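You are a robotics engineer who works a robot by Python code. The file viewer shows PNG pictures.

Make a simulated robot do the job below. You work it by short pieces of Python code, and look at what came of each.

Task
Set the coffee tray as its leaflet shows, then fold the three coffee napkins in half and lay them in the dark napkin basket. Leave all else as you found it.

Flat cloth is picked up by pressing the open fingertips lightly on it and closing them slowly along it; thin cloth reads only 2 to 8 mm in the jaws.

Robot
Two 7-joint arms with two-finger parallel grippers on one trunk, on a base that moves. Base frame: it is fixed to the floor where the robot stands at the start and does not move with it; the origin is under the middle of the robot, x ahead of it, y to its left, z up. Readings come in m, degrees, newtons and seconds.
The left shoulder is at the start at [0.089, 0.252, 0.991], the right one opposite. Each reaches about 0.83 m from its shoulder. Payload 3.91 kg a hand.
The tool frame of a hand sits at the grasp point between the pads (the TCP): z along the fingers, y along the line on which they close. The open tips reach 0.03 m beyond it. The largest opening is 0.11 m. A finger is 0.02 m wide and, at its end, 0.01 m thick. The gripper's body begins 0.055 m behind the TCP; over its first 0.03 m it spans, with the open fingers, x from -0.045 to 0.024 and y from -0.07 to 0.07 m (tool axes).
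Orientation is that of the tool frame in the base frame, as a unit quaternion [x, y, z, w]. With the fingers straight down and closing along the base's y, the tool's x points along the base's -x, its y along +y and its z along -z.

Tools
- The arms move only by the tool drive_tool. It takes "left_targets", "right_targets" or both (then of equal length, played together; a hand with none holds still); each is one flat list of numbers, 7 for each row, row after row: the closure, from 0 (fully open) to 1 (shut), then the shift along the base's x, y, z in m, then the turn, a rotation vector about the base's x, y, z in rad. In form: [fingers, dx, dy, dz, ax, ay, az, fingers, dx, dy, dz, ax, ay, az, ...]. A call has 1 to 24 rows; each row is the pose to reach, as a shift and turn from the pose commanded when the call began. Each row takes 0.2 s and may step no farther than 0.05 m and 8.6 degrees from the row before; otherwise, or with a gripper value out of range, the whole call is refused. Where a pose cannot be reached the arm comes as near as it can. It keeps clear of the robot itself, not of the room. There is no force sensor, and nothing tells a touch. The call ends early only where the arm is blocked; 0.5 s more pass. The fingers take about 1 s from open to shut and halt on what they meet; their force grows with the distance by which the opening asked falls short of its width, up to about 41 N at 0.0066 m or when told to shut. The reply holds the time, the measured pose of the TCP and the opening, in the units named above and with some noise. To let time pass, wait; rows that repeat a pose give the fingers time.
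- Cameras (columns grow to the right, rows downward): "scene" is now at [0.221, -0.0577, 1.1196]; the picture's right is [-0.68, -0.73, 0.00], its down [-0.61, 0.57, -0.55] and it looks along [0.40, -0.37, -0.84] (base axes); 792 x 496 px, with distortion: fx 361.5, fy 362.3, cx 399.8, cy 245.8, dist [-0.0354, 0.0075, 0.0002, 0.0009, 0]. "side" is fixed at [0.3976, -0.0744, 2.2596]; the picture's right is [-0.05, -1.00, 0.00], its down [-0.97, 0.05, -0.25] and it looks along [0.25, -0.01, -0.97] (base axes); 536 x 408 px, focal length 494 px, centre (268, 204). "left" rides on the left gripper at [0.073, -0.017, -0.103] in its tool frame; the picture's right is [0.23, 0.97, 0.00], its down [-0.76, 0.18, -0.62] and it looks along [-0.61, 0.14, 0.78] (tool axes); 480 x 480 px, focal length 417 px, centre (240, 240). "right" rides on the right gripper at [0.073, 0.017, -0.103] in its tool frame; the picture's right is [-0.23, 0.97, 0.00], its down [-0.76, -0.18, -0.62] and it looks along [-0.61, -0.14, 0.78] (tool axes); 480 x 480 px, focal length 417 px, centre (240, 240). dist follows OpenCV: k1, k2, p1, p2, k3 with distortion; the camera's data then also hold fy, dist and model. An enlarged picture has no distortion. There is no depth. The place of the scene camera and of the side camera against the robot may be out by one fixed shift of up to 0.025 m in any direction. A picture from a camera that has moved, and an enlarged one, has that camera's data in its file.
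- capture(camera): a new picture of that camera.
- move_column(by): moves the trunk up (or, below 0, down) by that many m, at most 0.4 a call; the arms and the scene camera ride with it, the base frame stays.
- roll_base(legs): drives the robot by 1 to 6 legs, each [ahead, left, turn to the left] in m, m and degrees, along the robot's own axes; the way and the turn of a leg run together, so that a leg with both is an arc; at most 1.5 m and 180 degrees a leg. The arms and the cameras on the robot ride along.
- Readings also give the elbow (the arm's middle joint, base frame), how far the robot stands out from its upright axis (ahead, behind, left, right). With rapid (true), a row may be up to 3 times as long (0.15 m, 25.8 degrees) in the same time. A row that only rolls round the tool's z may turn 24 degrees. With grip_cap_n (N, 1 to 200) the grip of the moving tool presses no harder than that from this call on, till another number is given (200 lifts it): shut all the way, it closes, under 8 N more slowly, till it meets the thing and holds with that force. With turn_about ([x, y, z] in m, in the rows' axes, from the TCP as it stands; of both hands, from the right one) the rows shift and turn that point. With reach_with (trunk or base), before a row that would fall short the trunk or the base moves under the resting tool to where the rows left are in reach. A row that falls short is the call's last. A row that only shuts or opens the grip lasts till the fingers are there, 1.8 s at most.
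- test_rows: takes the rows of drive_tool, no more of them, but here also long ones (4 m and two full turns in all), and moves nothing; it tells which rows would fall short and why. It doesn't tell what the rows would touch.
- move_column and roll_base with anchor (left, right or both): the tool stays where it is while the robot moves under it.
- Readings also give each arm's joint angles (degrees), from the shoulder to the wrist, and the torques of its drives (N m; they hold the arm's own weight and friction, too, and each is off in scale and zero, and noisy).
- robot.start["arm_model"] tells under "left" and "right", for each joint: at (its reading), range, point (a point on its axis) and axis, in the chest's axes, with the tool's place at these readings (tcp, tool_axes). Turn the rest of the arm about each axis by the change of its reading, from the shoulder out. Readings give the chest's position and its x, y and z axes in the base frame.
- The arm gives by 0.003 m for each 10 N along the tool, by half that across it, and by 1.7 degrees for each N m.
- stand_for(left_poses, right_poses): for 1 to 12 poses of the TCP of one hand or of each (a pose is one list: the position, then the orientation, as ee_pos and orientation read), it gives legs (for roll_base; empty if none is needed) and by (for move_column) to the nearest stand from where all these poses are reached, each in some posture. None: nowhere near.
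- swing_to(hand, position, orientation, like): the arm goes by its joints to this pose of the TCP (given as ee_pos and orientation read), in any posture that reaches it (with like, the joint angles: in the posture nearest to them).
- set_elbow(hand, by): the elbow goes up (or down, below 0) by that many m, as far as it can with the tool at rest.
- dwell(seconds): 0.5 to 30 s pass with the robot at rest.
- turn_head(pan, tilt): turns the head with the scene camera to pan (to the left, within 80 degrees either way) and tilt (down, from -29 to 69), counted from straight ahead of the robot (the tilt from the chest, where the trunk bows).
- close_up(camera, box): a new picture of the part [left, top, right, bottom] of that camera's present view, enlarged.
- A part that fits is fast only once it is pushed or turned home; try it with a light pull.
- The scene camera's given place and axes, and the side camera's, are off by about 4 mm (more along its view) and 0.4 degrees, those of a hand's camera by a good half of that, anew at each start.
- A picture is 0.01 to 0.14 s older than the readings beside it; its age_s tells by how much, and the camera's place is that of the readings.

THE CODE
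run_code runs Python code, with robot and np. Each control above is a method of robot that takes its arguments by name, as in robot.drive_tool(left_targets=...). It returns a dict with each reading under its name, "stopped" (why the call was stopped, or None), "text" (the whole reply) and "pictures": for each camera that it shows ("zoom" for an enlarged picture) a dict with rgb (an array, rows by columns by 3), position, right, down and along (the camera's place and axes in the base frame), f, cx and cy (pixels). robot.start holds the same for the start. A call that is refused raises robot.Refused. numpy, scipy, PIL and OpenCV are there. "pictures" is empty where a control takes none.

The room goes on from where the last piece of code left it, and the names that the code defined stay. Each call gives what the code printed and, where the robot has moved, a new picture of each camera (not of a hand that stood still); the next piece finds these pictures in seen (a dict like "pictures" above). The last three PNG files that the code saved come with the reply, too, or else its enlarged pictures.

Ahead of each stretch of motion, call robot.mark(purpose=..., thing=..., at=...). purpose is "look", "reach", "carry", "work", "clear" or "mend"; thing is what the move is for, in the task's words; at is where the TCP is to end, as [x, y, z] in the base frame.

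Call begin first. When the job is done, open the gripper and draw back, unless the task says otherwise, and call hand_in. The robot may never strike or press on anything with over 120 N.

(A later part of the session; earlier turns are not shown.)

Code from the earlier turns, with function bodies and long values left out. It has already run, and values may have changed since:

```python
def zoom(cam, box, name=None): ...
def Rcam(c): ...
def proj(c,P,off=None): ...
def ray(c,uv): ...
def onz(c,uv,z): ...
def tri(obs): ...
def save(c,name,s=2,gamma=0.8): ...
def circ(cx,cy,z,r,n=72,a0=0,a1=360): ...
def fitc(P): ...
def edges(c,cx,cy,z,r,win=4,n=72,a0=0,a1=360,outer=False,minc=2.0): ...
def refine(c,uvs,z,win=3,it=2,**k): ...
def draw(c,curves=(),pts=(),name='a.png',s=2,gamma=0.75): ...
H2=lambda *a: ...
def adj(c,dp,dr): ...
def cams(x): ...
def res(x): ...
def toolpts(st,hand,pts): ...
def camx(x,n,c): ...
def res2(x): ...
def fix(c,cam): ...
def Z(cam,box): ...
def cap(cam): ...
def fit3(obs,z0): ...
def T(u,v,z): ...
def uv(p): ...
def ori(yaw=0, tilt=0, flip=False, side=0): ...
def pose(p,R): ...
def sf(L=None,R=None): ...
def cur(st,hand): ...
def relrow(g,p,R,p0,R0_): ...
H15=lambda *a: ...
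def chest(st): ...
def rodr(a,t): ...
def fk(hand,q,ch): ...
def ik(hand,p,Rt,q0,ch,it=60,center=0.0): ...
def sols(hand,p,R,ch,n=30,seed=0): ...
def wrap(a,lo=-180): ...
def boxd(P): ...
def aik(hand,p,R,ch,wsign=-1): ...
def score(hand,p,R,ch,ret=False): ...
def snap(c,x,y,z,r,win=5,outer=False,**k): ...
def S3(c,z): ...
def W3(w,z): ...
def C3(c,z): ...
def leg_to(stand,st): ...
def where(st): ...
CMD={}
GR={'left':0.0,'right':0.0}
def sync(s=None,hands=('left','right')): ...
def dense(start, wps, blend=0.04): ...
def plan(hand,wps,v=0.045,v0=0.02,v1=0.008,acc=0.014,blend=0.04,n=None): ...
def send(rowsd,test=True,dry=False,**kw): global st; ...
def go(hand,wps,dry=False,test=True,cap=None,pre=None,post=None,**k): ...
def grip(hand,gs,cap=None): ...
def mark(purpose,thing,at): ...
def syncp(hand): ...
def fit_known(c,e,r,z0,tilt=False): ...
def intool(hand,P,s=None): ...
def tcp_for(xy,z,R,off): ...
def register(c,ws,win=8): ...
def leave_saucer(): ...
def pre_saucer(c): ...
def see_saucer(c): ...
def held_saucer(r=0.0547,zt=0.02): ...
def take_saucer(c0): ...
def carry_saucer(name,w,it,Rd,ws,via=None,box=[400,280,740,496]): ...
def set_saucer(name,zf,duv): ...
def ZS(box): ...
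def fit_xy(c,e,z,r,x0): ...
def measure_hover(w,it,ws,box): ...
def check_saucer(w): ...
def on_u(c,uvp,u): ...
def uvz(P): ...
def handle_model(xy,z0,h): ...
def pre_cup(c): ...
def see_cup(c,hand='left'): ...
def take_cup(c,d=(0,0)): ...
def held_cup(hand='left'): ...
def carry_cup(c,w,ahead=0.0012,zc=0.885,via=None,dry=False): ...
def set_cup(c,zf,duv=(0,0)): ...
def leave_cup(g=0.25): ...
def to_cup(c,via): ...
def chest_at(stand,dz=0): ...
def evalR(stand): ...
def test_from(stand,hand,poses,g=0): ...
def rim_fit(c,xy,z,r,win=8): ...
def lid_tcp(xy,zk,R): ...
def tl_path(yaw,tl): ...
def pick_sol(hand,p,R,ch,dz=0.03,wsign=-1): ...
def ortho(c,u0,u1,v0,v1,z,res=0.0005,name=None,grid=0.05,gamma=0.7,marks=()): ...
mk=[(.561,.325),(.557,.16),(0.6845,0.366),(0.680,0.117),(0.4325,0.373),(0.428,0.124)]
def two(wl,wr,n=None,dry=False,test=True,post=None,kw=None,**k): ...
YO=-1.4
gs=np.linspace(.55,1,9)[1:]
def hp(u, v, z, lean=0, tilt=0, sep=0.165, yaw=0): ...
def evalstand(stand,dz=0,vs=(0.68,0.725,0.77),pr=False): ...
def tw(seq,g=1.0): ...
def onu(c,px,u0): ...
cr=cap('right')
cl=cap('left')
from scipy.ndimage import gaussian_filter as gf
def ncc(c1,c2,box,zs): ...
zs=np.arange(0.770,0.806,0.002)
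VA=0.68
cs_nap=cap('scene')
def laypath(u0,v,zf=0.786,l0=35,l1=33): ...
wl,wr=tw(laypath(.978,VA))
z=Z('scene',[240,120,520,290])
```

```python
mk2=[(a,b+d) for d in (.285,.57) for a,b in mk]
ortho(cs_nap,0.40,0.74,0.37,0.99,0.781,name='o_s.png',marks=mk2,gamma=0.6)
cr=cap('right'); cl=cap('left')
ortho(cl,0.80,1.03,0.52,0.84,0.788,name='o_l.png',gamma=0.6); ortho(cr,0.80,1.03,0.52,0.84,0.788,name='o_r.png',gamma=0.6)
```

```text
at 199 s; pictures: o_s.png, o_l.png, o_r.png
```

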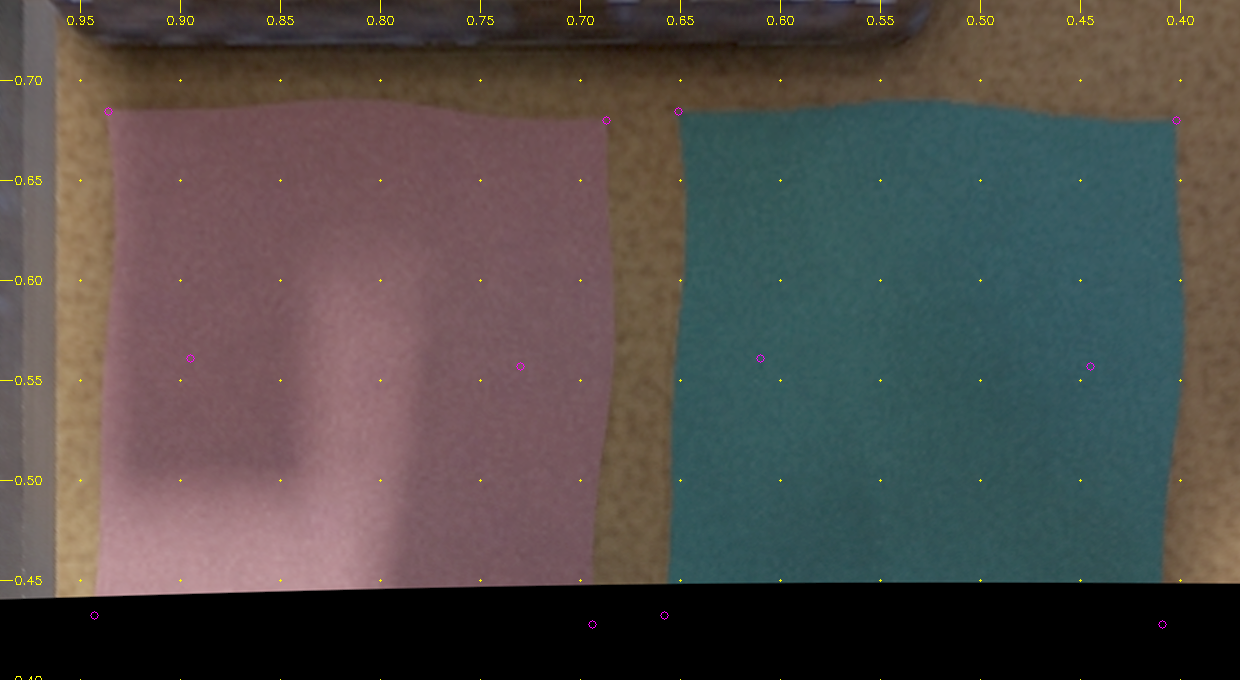

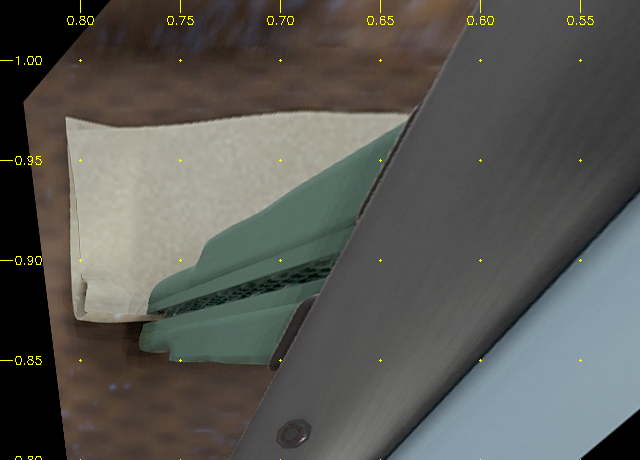

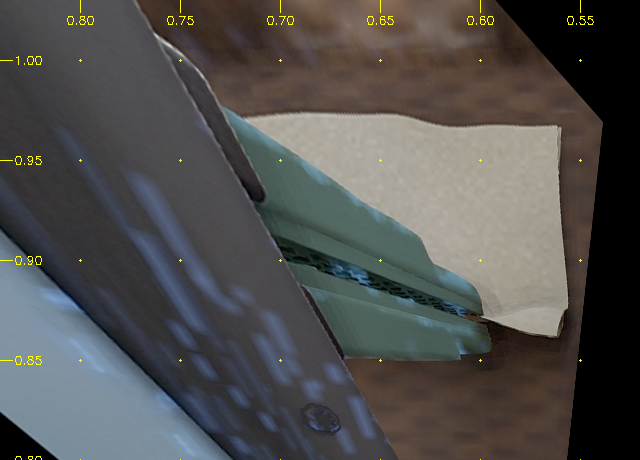

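```python
def release(u,v,z,lean,thing,end):
    wl,wr=tw([dict(u=u-.026,v=v,z=z+.019,lean=lean,g=.75),dict(g=.55,**end)])
    mark('clear',thing,wl[-1][0])
    GR['left']=GR['right']=.86
    k=dict(v=0.03,v0=0.008,v1=0.015,acc=0.006,blend=0.02)
    n=max(len(plan('left',wl,**k)),len(plan('right',wr,**k)))
    pre=np.array([[.86,0,0,0,0,0,0]])
    send({'left':np.vstack([pre,plan('left',wl,n=n,**k)]),'right':np.vstack([pre,plan('right',wr,n=n,**k)])})
release(.862,VA,.797,33,'beige coffee napkin',dict(u=.785,v=VA-.02,z=.875,lean=26))
cr=cap('right'); cl=cap('left')
ortho(cl,0.80,1.03,0.52,0.84,0.788,name='o_l.png',gamma=0.6); ortho(cr,0.80,1.03,0.52,0.84,0.788,name='o_r.png',gamma=0.6)
```

```text
left 7 rows t 201.2 uvz [0.7724 0.7443 0.9018] err mm [ 1.   1.5 -0.2] deg 0.4 w 0.0499 q [112, 26, -86, 99, 59, -84, -16] elbow [0.57 1.03 1.07]
right 7 rows t 201.2 uvz [0.7724 0.5807 0.9   ] err mm [ 1.5  2.9 -2. ] deg 0.5 w 0.0495 q [108, 24, -81, 98, 55, -87, -19] elbow [0.57 0.3  1.05]
at 201 s; pictures: scene, right, left, side, o_l.png, o_r.png
```

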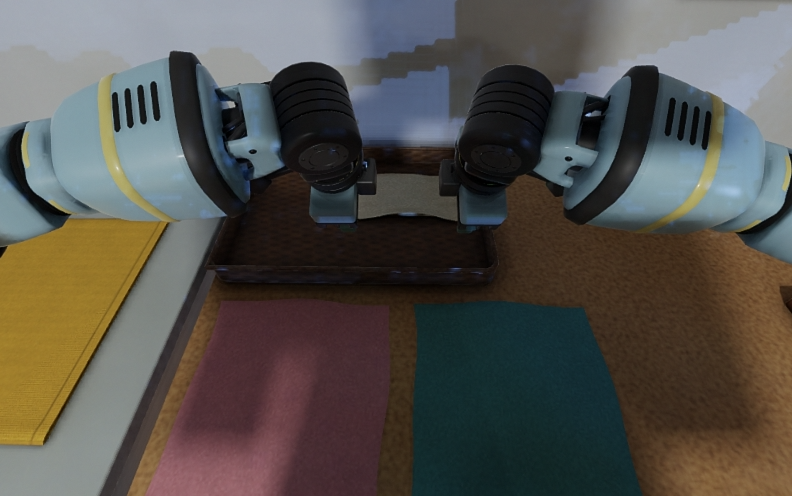

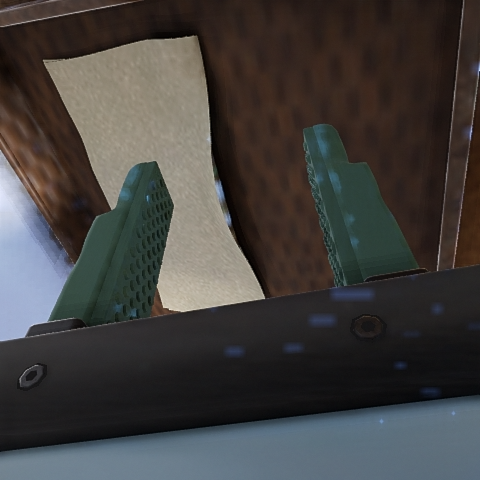

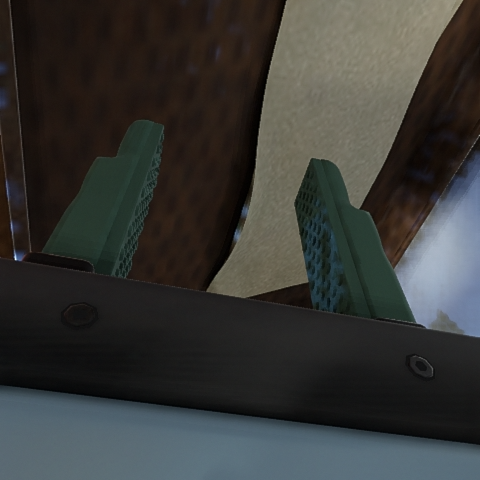

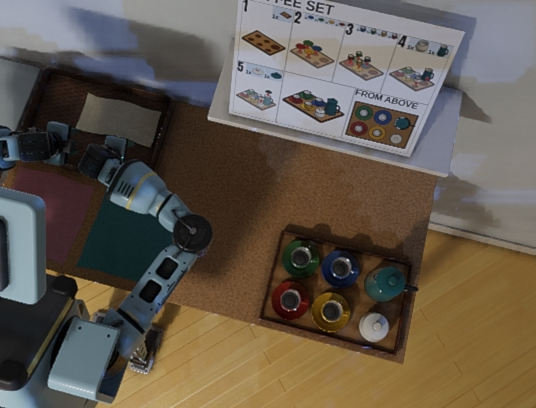

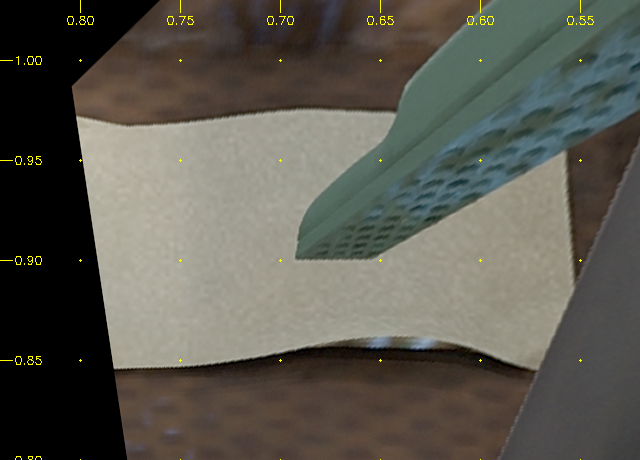

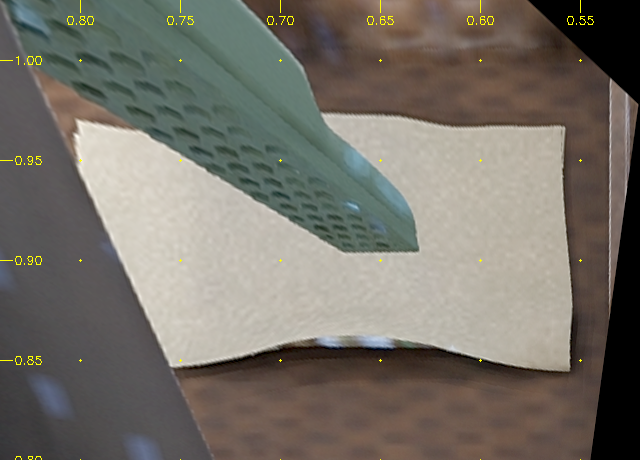

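```python
for hd in ('left','right'): CMD[hd]=(CMD[hd][0]+[0.0012,0.0016,0],CMD[hd][1])
VT=.5275
wl,wr=tw([dict(u=.559,v=VT,z=.865,yaw=YO,g=.55),dict(u=.559,v=VT,z=.7792,yaw=YO,g=.55)])
k=dict(v=0.04,v0=0.02,v1=0.003,acc=0.008,blend=0.055)
two(wl,wr,dry=True,**k)
mark('reach','teal coffee napkin',wl[-1][0])
two(wl,wr,**k)
```

```text
11 rows: every row is in reach
left 11 rows t 203.8 uvz [0.5599 0.6095 0.8107] err mm [-1.2 -0.1  1.5] deg 0.5 w 0.0498 q [101, 6, -90, 105, 71, -92, 7] elbow [0.58 0.92 1.  ]
right 11 rows t 203.8 uvz [0.5573 0.4453 0.8103] err mm [0.4 0.2 1.1] deg 0.1 w 0.0498 q [92, 54, -81, 131, 69, -91, -13] elbow [0.45 0.15 1.01]
at 204 s; pictures: scene, right, left, side
```

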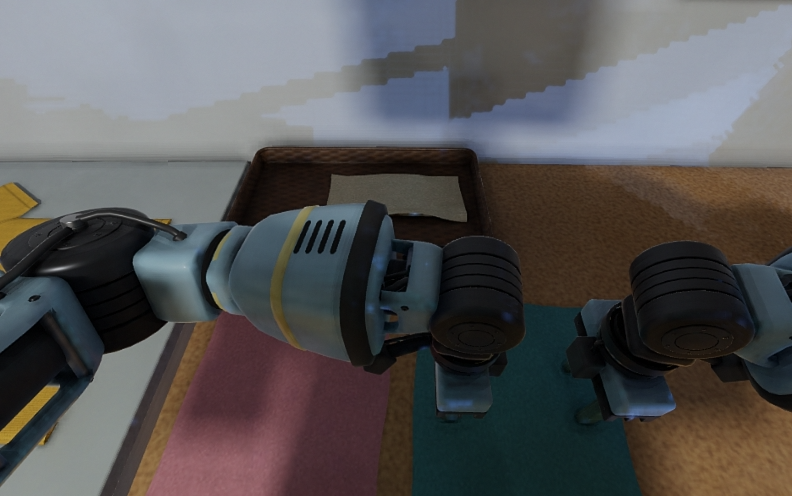

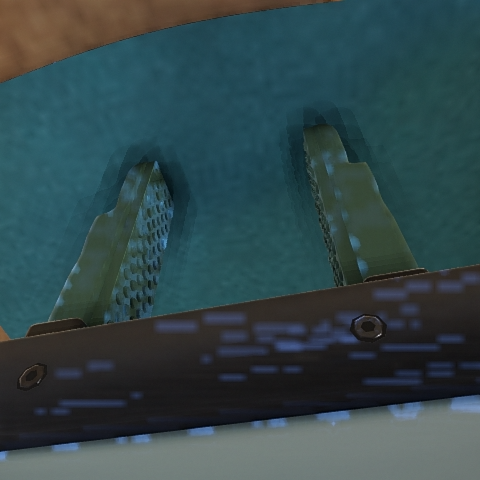

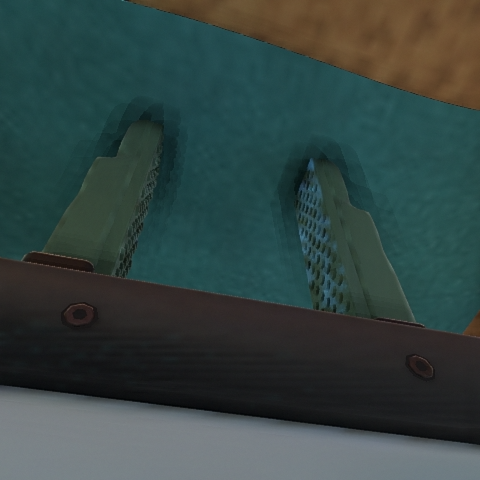

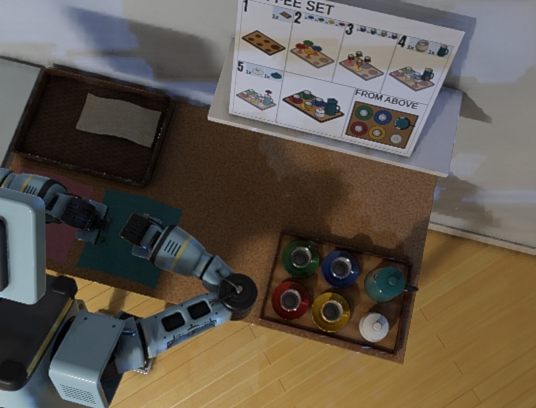

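```python
mark('work','teal coffee napkin',wl[-1][0])
rows=np.array([[g,0,0,-0.0009,0,0,0] for g in gs])
send({'left':rows,'right':rows},test=False)
z=Z('scene',[390,280,680,496]); ortho(z,0.42,0.72,0.37,0.70,0.781,name='o_s.png',marks=mk2,gamma=0.5)
```

```text
left 8 rows t 206.5 uvz [0.56   0.6097 0.8106] err mm [-1.   0.   2.3] deg 0.3 w 0.002 q [101, 7, -90, 105, 71, -92, 7] elbow [0.57 0.92 1.  ]
right 8 rows t 206.5 uvz [0.5571 0.4458 0.8103] err mm [0.3 0.7 2. ] deg 0.4 w 0.0018 q [92, 54, -80, 132, 69, -90, -13] elbow [0.46 0.15 1.01]
at 207 s; pictures: scene, right, left, side, o_s.png
```

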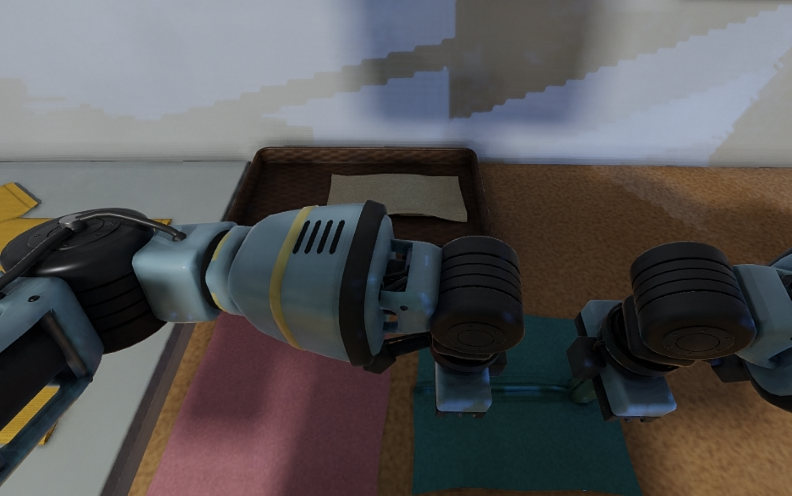

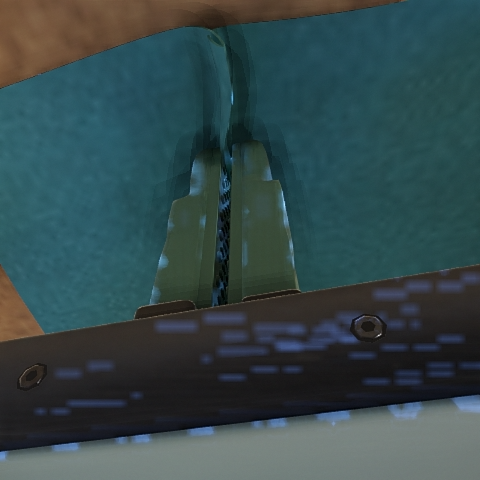

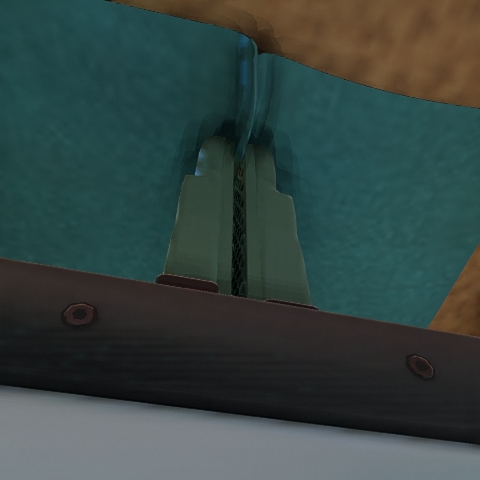

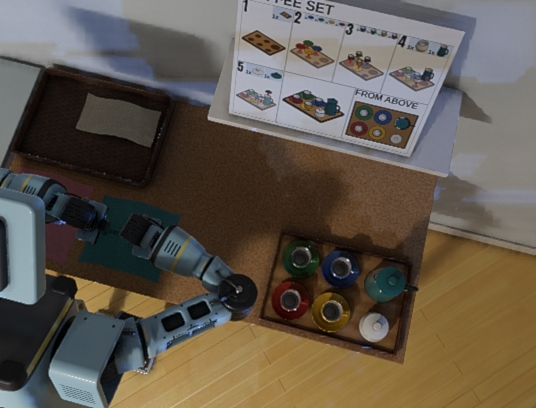

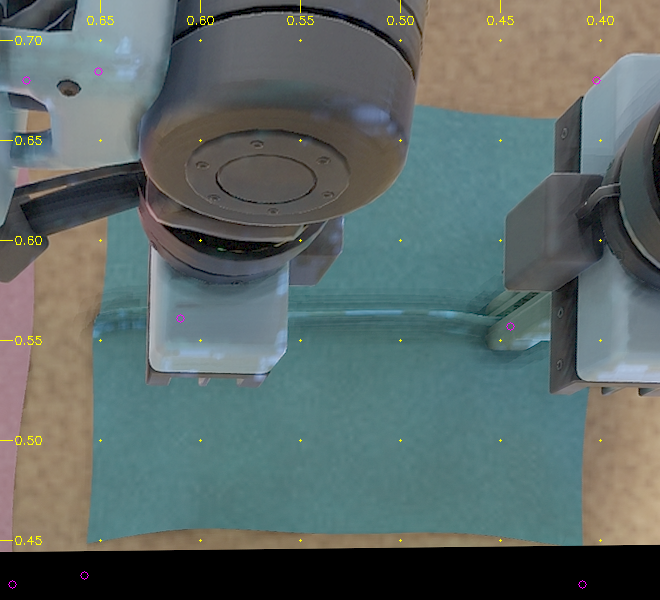

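```python
VB,UB=0.725,0.938
wl,wr=tw([dict(u=.559,v=VT,z=.895,yaw=YO),dict(u=.65,v=.59,z=.955,lean=18),dict(u=.85,v=VB,z=.955,lean=31),dict(u=UB,v=VB,z=.912,lean=35)])
k=dict(v=0.031,v0=0.008,v1=0.006,acc=0.005,blend=0.035)
two(wl,wr,dry=True,**k)
mark('carry','teal coffee napkin',hp(UB-.116,VB,.797,32)['left'][0])
two(wl,wr,**k)
```

```text
22 rows: every row is in reach
left 22 rows t 211.4 uvz [0.9208 0.809  0.9354] err mm [ 0.4  1.4 -1.2] deg 0.1 w 0.0021 q [114, 22, -83, 68, 58, -69, -40] elbow [0.58 1.01 1.08]
right 22 rows t 211.4 uvz [0.9208 0.6435 0.936 ] err mm [ 0.3  1.  -0.6] deg 0.5 w 0.0018 q [114, 1, -80, 52, 52, -72, -37] elbow [0.59 0.43 1.08]
at 211 s; pictures: scene, right, left, side
```

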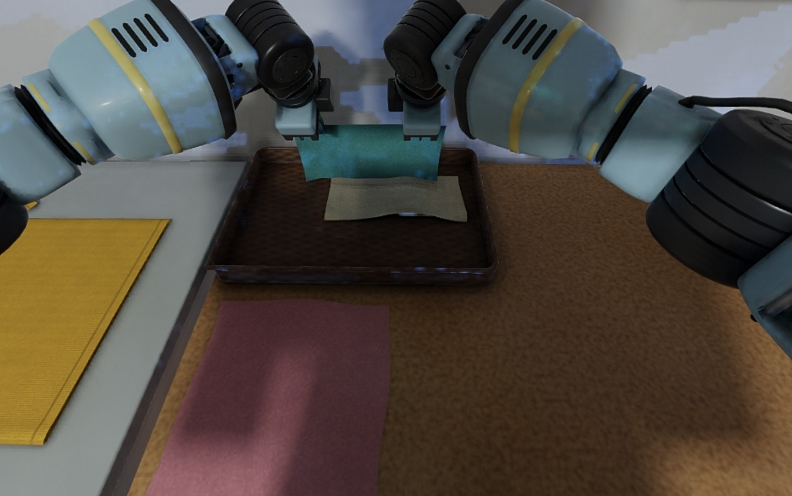

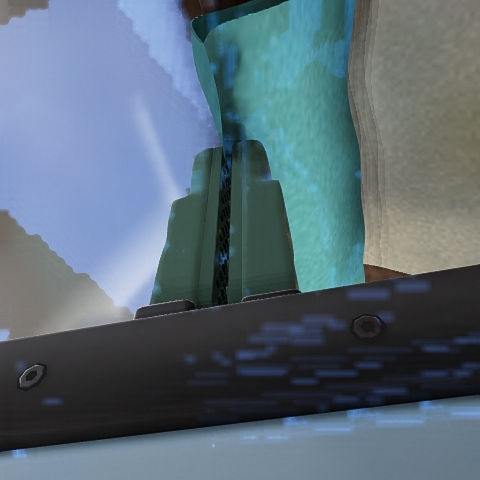

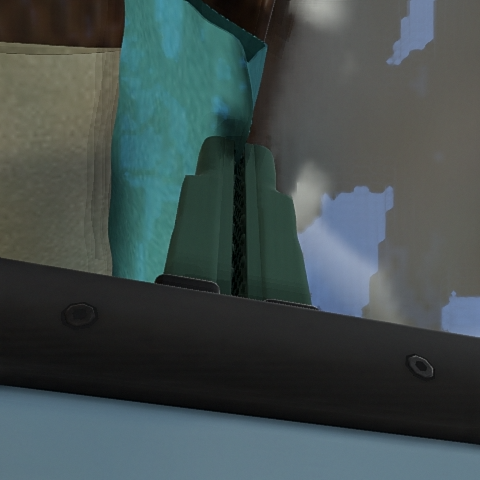

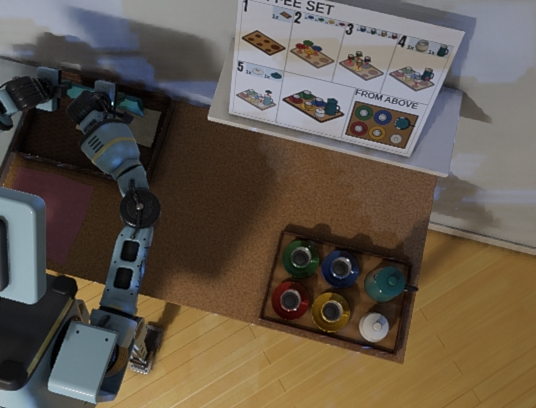

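```python
seq=laypath(UB,VB,zf=0.789,l1=32); seq[-1]['z']=.798
wl,wr=tw(seq)
mark('carry','teal coffee napkin',wl[-1][0])
two(wl,wr,v=0.016,v0=0.01,v1=0.005,acc=0.004,blend=0.02)
cr=cap('right'); cl=cap('left')
ortho(cl,0.76,1.03,0.52,0.88,0.790,name='o_l.png',gamma=0.6); ortho(cr,0.76,1.03,0.52,0.88,0.790,name='o_r.png',gamma=0.6)
```

```text
left 12 rows t 214.5 uvz [0.8055 0.8076 0.8229] err mm [-0.6  0.3 -0.5] deg 0.4 w 0.0021 q [104, 33, -90, 96, 46, -71, -19] elbow [0.54 1.07 1.03]
right 12 rows t 214.5 uvz [0.8075 0.6442 0.8245] err mm [1.8 1.2 1.1] deg 0.4 w 0.0018 q [103, 12, -88, 83, 44, -76, -15] elbow [0.57 0.36 1.01]
at 215 s; pictures: scene, right, left, side, o_l.png, o_r.png
```

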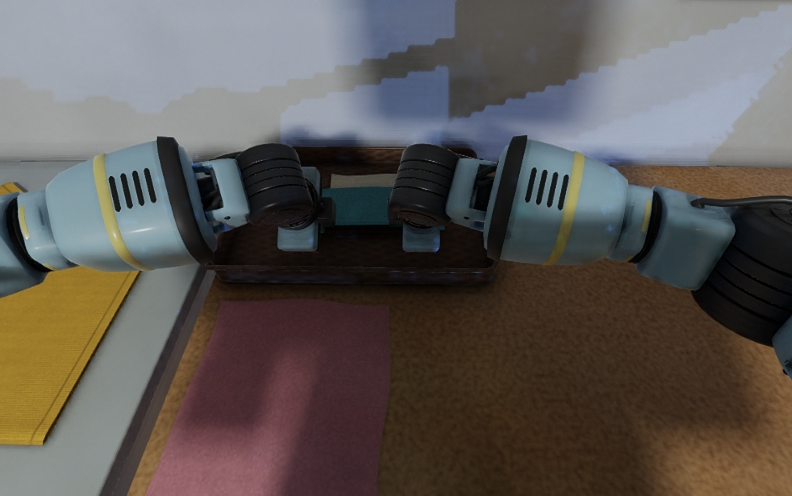

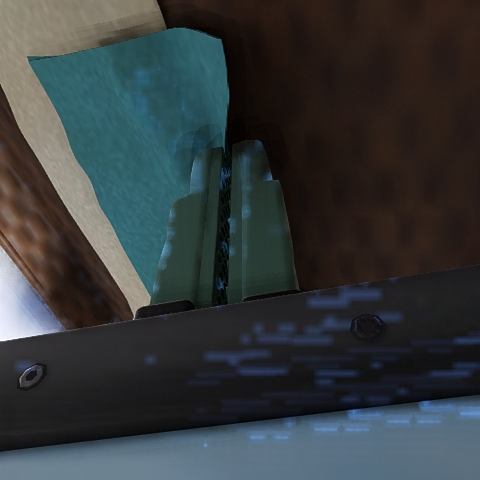

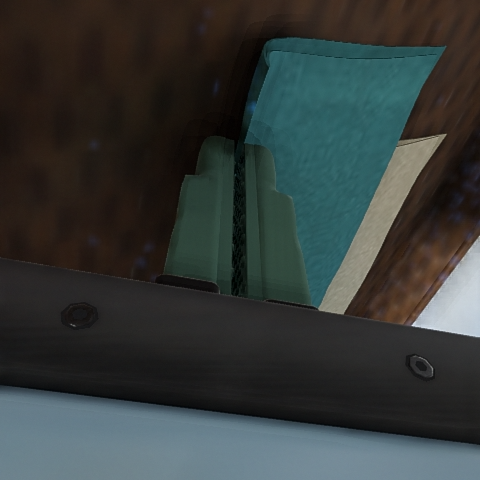

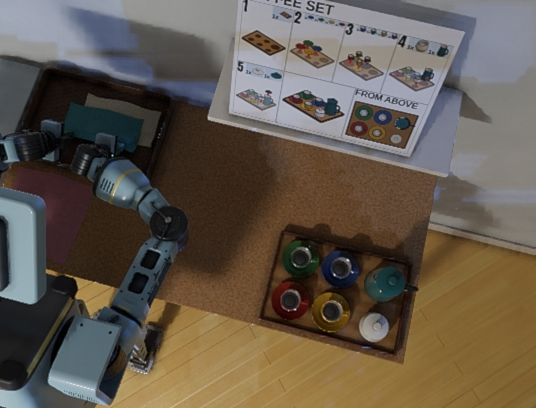

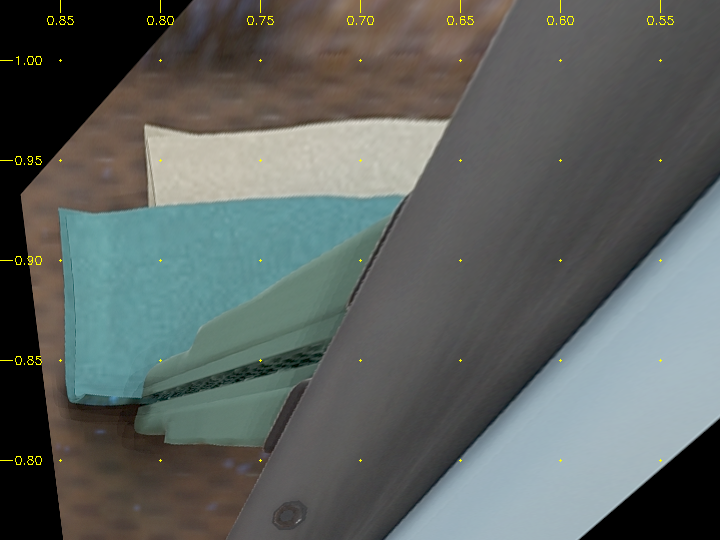

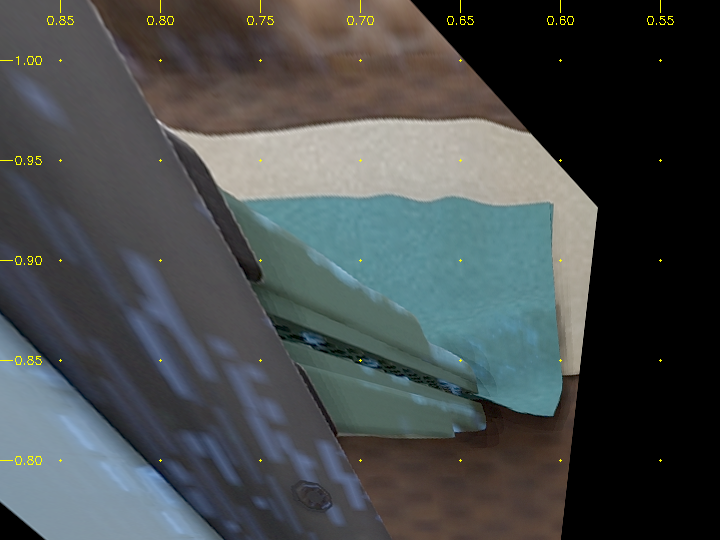

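```python
release(UB-.116,VB,.798,32,'teal coffee napkin',dict(u=.755,v=VB+.015,z=.878,lean=24))
cr=cap('right'); ortho(cr,0.76,1.03,0.52,0.88,0.790,name='o_r.png',gamma=0.6)
VP=.8125
wl,wr=tw([dict(u=.559,v=VP,z=.865,yaw=YO,g=.55),dict(u=.559,v=VP,z=.7787,yaw=YO,g=.55)])
k=dict(v=0.04,v0=0.02,v1=0.003,acc=0.008,blend=0.055)
two(wl,wr,dry=True,**k)
mark('reach','pink coffee napkin',wl[-1][0])
two(wl,wr,**k)
```

```text
left 7 rows t 216.7 uvz [0.7422 0.8217 0.9054] err mm [-0.9 -0.6 -0. ] deg 0.2 w 0.0498 q [112, 40, -85, 110, 62, -84, -19] elbow [0.53 1.1  1.07]
right 7 rows t 216.7 uvz [0.7434 0.6563 0.9065] err mm [ 0.2 -1.3  1.1] deg 0.3 w 0.0501 q [109, 13, -81, 94, 56, -92, -12] elbow [0.58 0.36 1.05]
10 rows: every row is in reach
left 10 rows t 219.1 uvz [0.5623 0.8942 0.8102] err mm [ 1.  -1.2  1.5] deg 0.3 w 0.0498 q [100, 59, -90, 131, 72, -84, -18] elbow [0.45 1.18 1.04]
right 10 rows t 219.1 uvz [0.5574 0.7309 0.8106] err mm [0.6 0.7 1.9] deg 0.5 w 0.0501 q [101, 2, -91, 101, 72, -92, 10] elbow [0.58 0.42 1.  ]
at 219 s; pictures: scene, right, left, side, o_r.png
```

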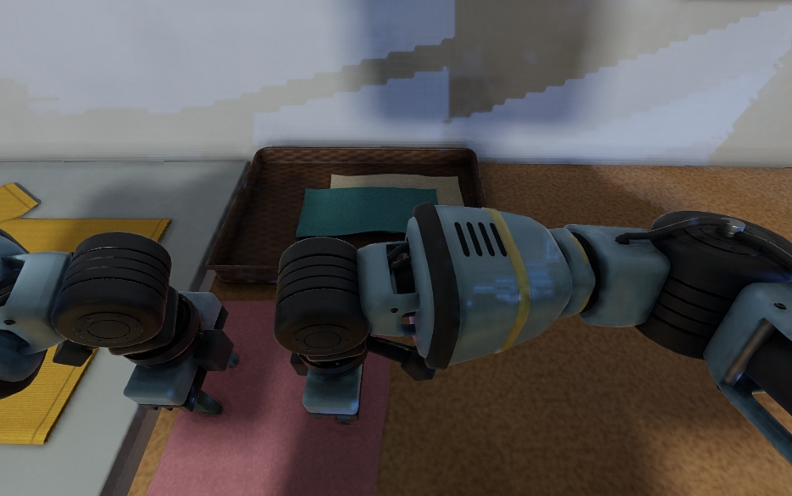

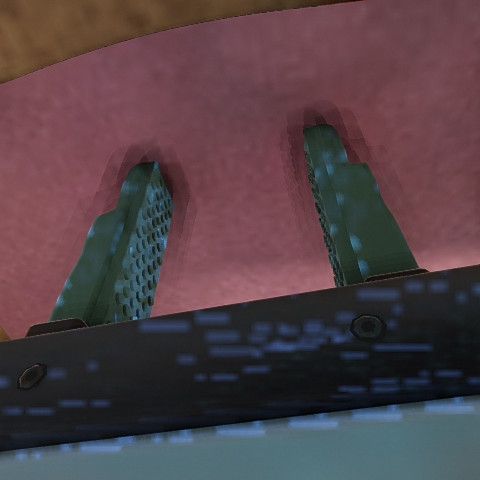

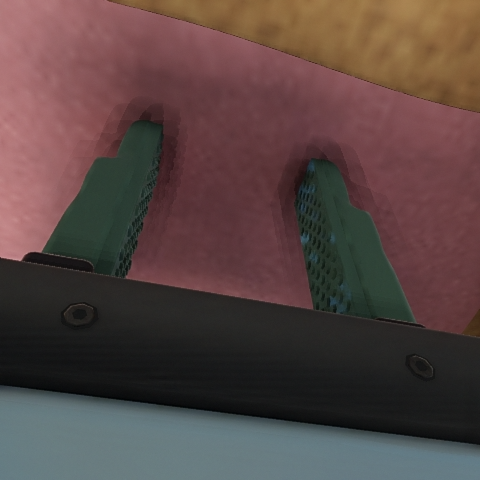

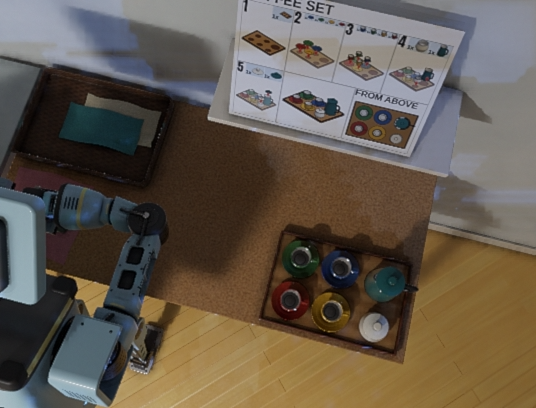

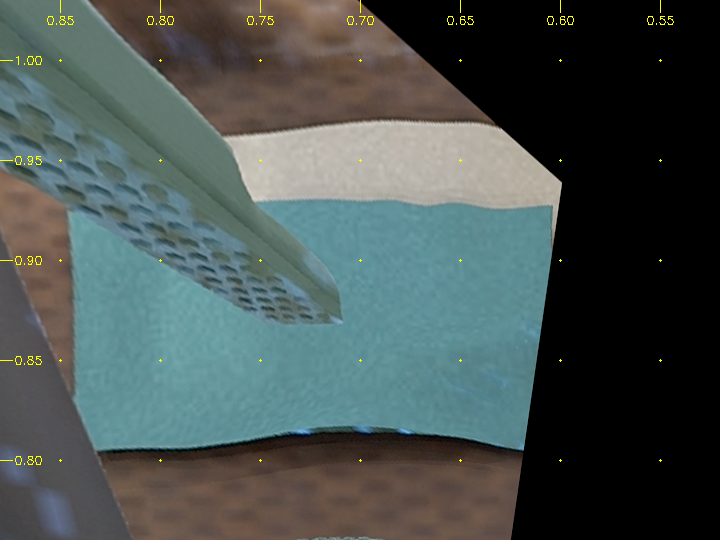

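```python
mark('work','pink coffee napkin',wl[-1][0])
rows=np.array([[g,0,0,-0.0005,0,0,0] for g in gs])
send({'left':rows,'right':rows},test=False)
z=Z('scene',[120,280,410,496]); ortho(z,0.42,0.72,0.65,0.98,0.781,name='o_s.png',marks=mk2,gamma=0.5)
```

```text
left 8 rows t 222.5 uvz [0.5595 0.8951 0.8122] err mm [-1.4  0.5  4. ] deg 0.5 w 0.002 q [100, 58, -90, 131, 72, -85, -18] elbow [0.44 1.18 1.04]
right 8 rows t 222.5 uvz [0.5578 0.7314 0.8116] err mm [1.2 1.1 3.4] deg 0.3 w 0.0018 q [101, 2, -91, 101, 72, -92, 10] elbow [0.58 0.42 1.  ]
at 223 s; pictures: scene, right, left, side, o_s.png
```

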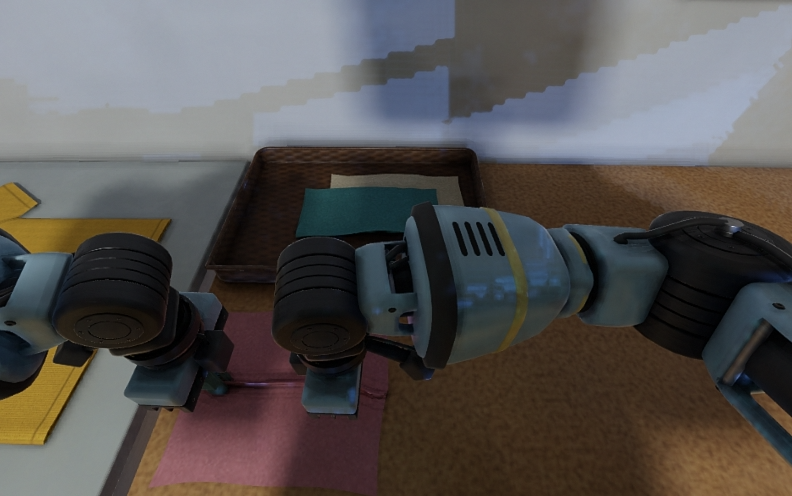

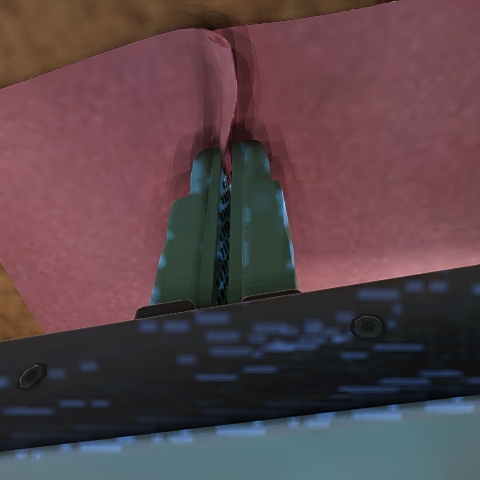

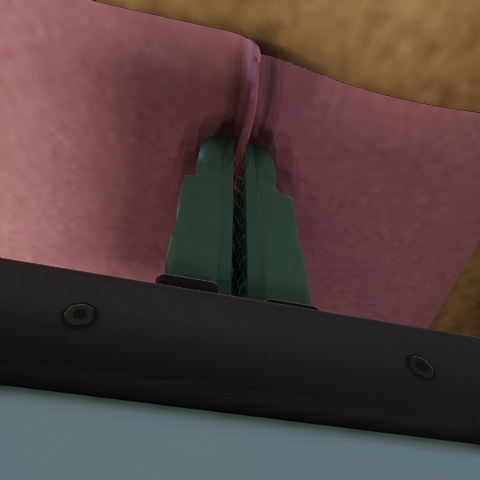

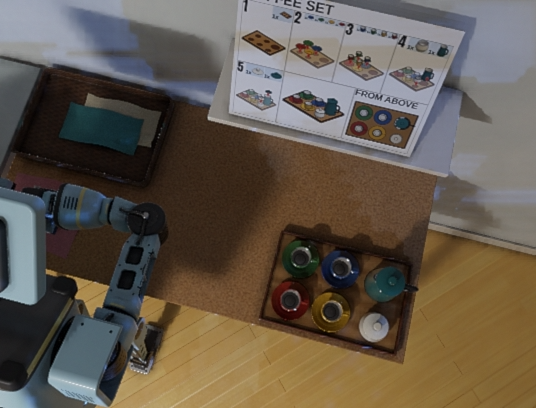

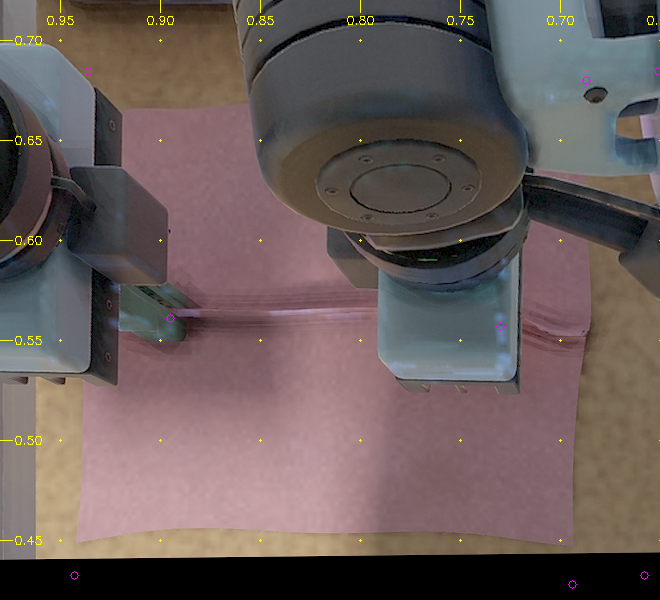

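```python
VC,UC=0.77,0.899
wl,wr=tw([dict(u=.559,v=VP,z=.895,yaw=YO),dict(u=.65,v=.795,z=.955,lean=18),dict(u=.82,v=VC,z=.957,lean=30),dict(u=UC,v=VC,z=.917,lean=34)])
k=dict(v=0.03,v0=0.008,v1=0.006,acc=0.005,blend=0.035)
two(wl,wr,dry=True,**k)
mark('carry','pink coffee napkin',hp(UC-.116,VC,.798,30)['left'][0])
two(wl,wr,**k)
```

```text
20 rows: every row is in reach
left 20 rows t 227.0 uvz [0.8815 0.8534 0.9424] err mm [-0.4  1.1  0.5] deg 0.3 w 0.0019 q [114, 33, -82, 82, 59, -72, -38] elbow [0.55 1.06 1.08]
right 20 rows t 227.0 uvz [0.8828 0.6902 0.9412] err mm [ 1.3  2.4 -0.7] deg 0.3 w 0.0018 q [118, -2, -88, 57, 58, -74, -28] elbow [0.59 0.44 1.1 ]
at 227 s; pictures: scene, right, left, side
```

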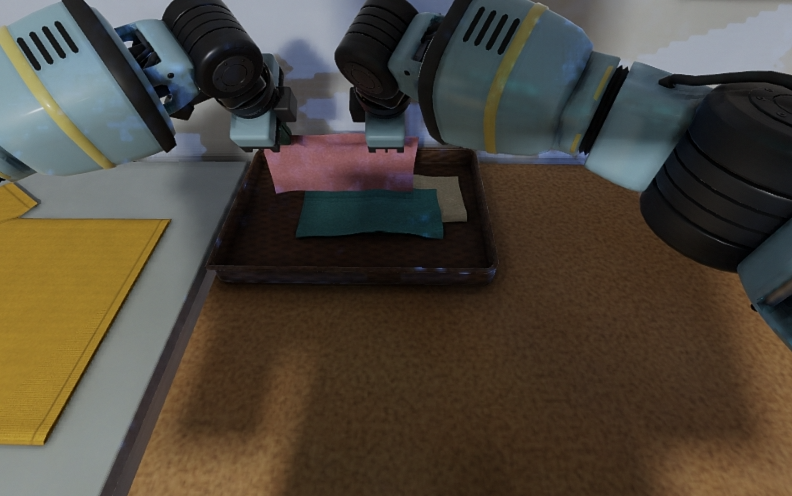

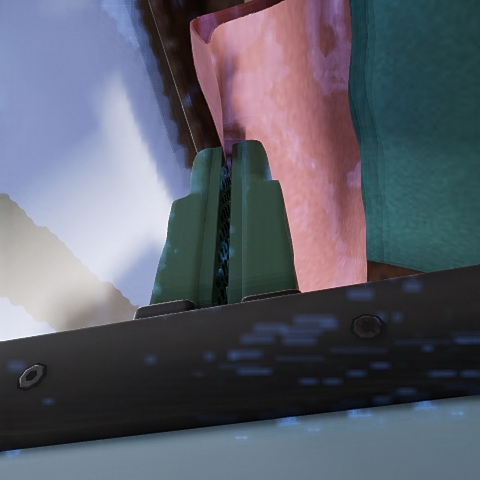

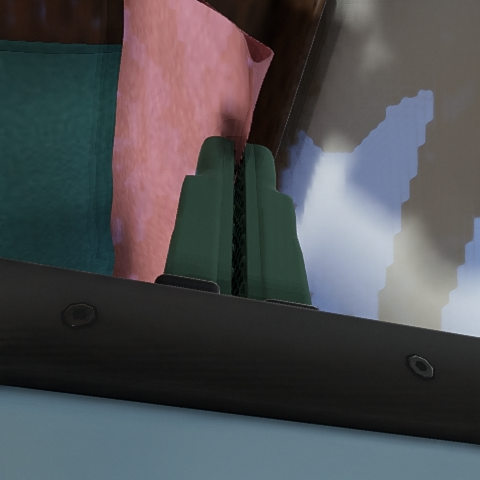

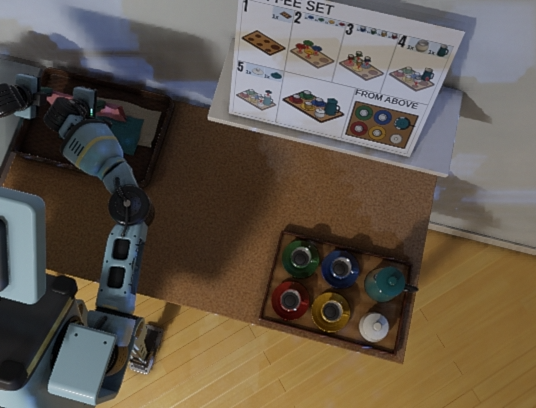

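```python
seq=laypath(UC,VC,zf=0.792,l0=34,l1=30); seq[-1]['z']=.798
wl,wr=tw(seq)
mark('carry','pink coffee napkin',wl[-1][0])
two(wl,wr,v=0.016,v0=0.01,v1=0.005,acc=0.004,blend=0.02)
cr=cap('right'); cl=cap('left')
ortho(cl,0.70,1.0,0.56,0.94,0.790,name='o_l.png',gamma=0.6); ortho(cr,0.70,1.0,0.56,0.94,0.790,name='o_r.png',gamma=0.6)
```

```text
left 12 rows t 230.2 uvz [0.7677 0.8512 0.8234] err mm [-0.7 -1.2 -0.6] deg 0.3 w 0.0019 q [103, 42, -89, 106, 47, -72, -20] elbow [0.51 1.11 1.03]
right 12 rows t 230.2 uvz [0.7694 0.6866 0.8229] err mm [ 1.1 -1.3 -1.1] deg 0.3 w 0.0018 q [107, 7, -95, 84, 49, -78, -6] elbow [0.59 0.39 1.03]
at 230 s; pictures: scene, right, left, side, o_l.png, o_r.png
```

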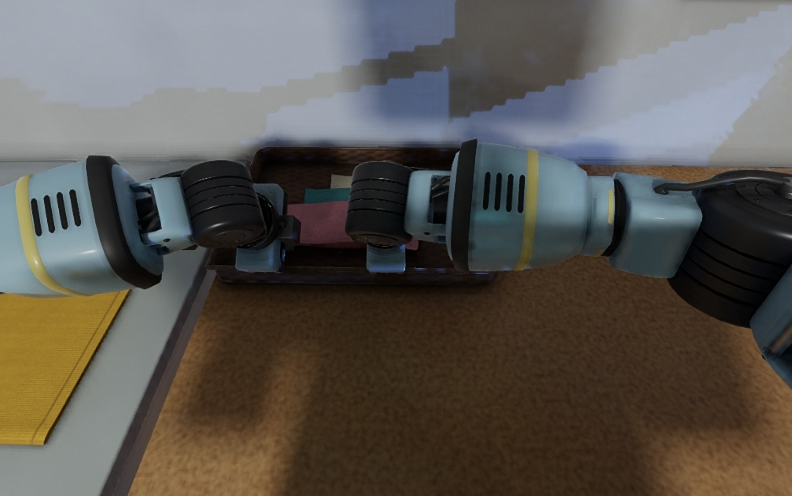

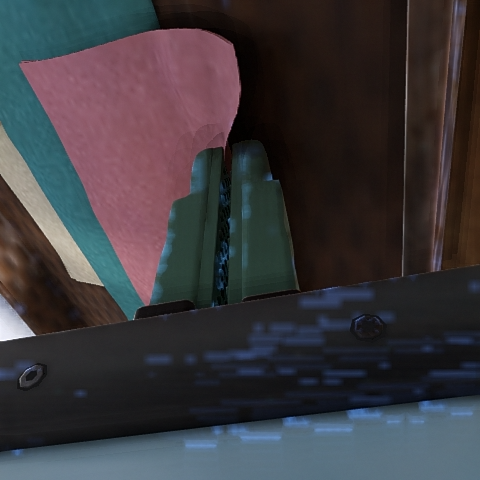

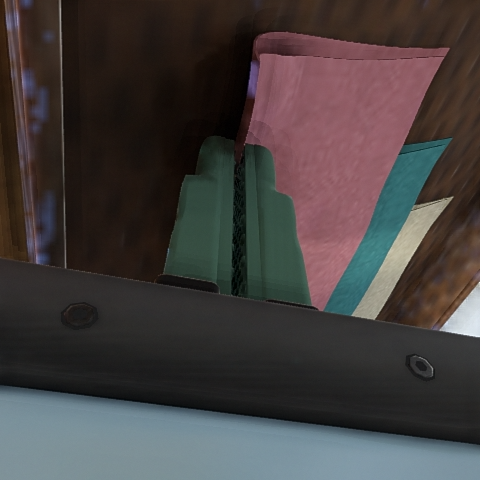

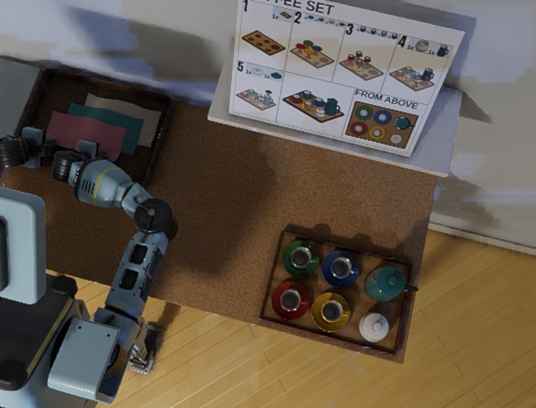

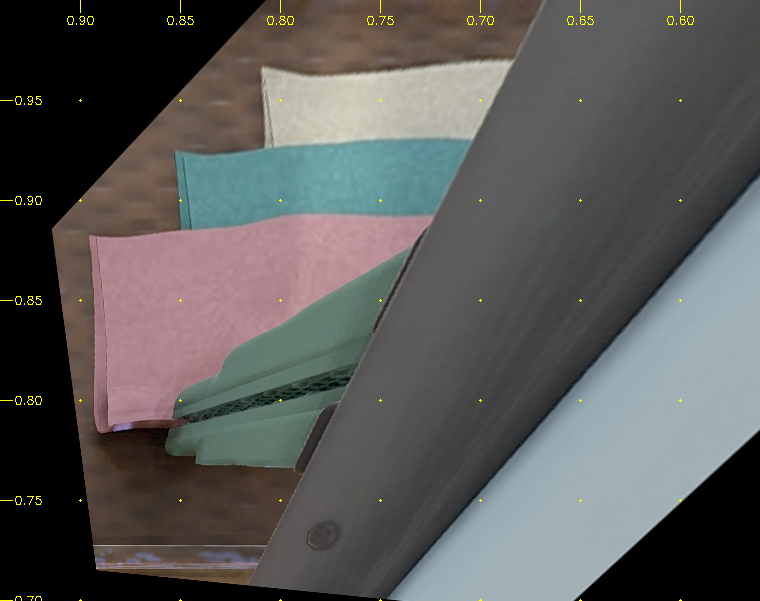

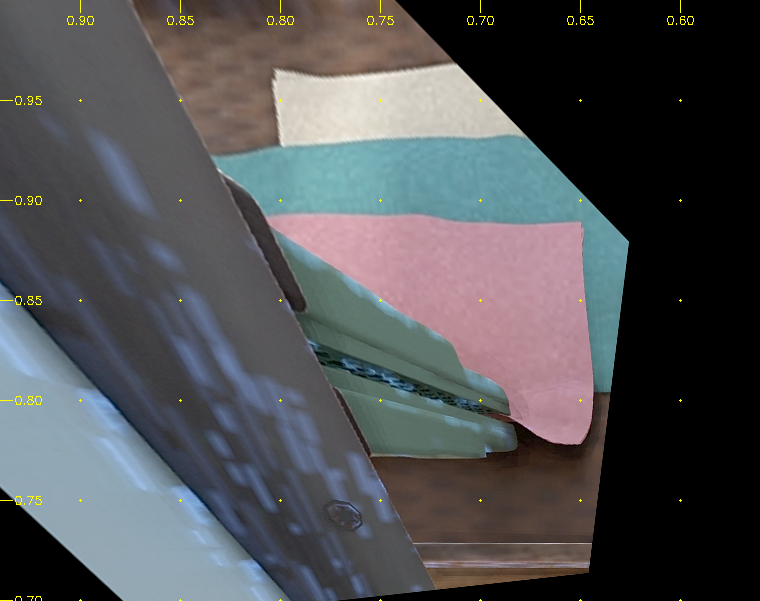

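```python
u_=UC-.116
wl,wr=tw([dict(u=u_-.016,v=VC,z=.824,lean=30,g=.80),dict(u=u_-.04,v=VC,z=.89,lean=26,g=.6),dict(u=.635,v=.715,z=.94,lean=20,sep=.43,g=0.0)])
mark('clear','pink coffee napkin',wl[-1][0])
GR['left']=GR['right']=.86
k=dict(v=0.036,v0=0.008,v1=0.008,acc=0.006,blend=0.025)
n=max(len(plan('left',wl,**k)),len(plan('right',wr,**k)))
pre=np.array([[.86,0,0,0,0,0,0]])
RW={'left':np.vstack([pre,plan('left',wl,n=n,**k)]),'right':np.vstack([pre,plan('right',wr,n=n,**k)])}
print(RW['left'][:,:4].round(3)); print(RW['right'][:,:4].round(3))
send(RW)
z=Z('scene',[200,130,510,300]); save(z,'zs.png',1.3,0.6)
ortho(z,0.70,1.03,0.50,0.97,0.790,name='o_s.png',gamma=0.55)
z2=Z('side',[0,55,185,195]); save(z2,'zside.png',1.5,0.6)
```

```text
[[ 0.86   0.     0.     0.   ]
 [ 0.844 -0.004  0.001  0.007]
 [ 0.82  -0.01   0.003  0.017]
 [ 0.783 -0.016  0.005  0.031]
 [ 0.73  -0.023  0.007  0.049]
 [ 0.665 -0.03   0.009  0.071]
 [ 0.569 -0.041  0.018  0.093]
 [ 0.448 -0.056  0.038  0.106]
 [ 0.334 -0.071  0.058  0.116]
 [ 0.235 -0.083  0.076  0.124]
 [ 0.153 -0.094  0.09   0.131]
 [ 0.086 -0.102  0.102  0.137]
 [ 0.035 -0.109  0.111  0.141]
 [ 0.    -0.113  0.117  0.144]]
[[ 0.86   0.     0.     0.   ]
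 [ 0.84  -0.005  0.002  0.009]
 [ 0.806 -0.013  0.004  0.023]
 [ 0.751 -0.02   0.006  0.042]
 [ 0.675 -0.028  0.009  0.068]
 [ 0.574 -0.044  0.003  0.094]
 [ 0.477 -0.069 -0.019  0.103]
 [ 0.384 -0.093 -0.042  0.111]
 [ 0.29  -0.117 -0.065  0.119]
 [ 0.203 -0.14  -0.086  0.127]
 [ 0.13  -0.159 -0.104  0.133]
 [ 0.072 -0.174 -0.118  0.138]
 [ 0.029 -0.185 -0.129  0.142]
 [ 0.    -0.193 -0.136  0.144]]
left 14 rows t 233.8 uvz [0.6253 0.9296 0.9681] err mm [ 0.4 -0.6 -0.1] deg 0.4 w 0.1097 q [115, 66, -77, 134, 77, -90, -23] elbow [0.42 1.2  1.1 ]
right 14 rows t 233.8 uvz [0.6225 0.5027 0.9685] err mm [-1.3  3.3  0.3] deg 0.3 w 0.1099 q [119, 44, -81, 132, 75, -96, -4] elbow [0.52 0.2  1.11]
at 234 s; pictures: scene, right, left, side, zs.png, o_s.png, zside.png
```

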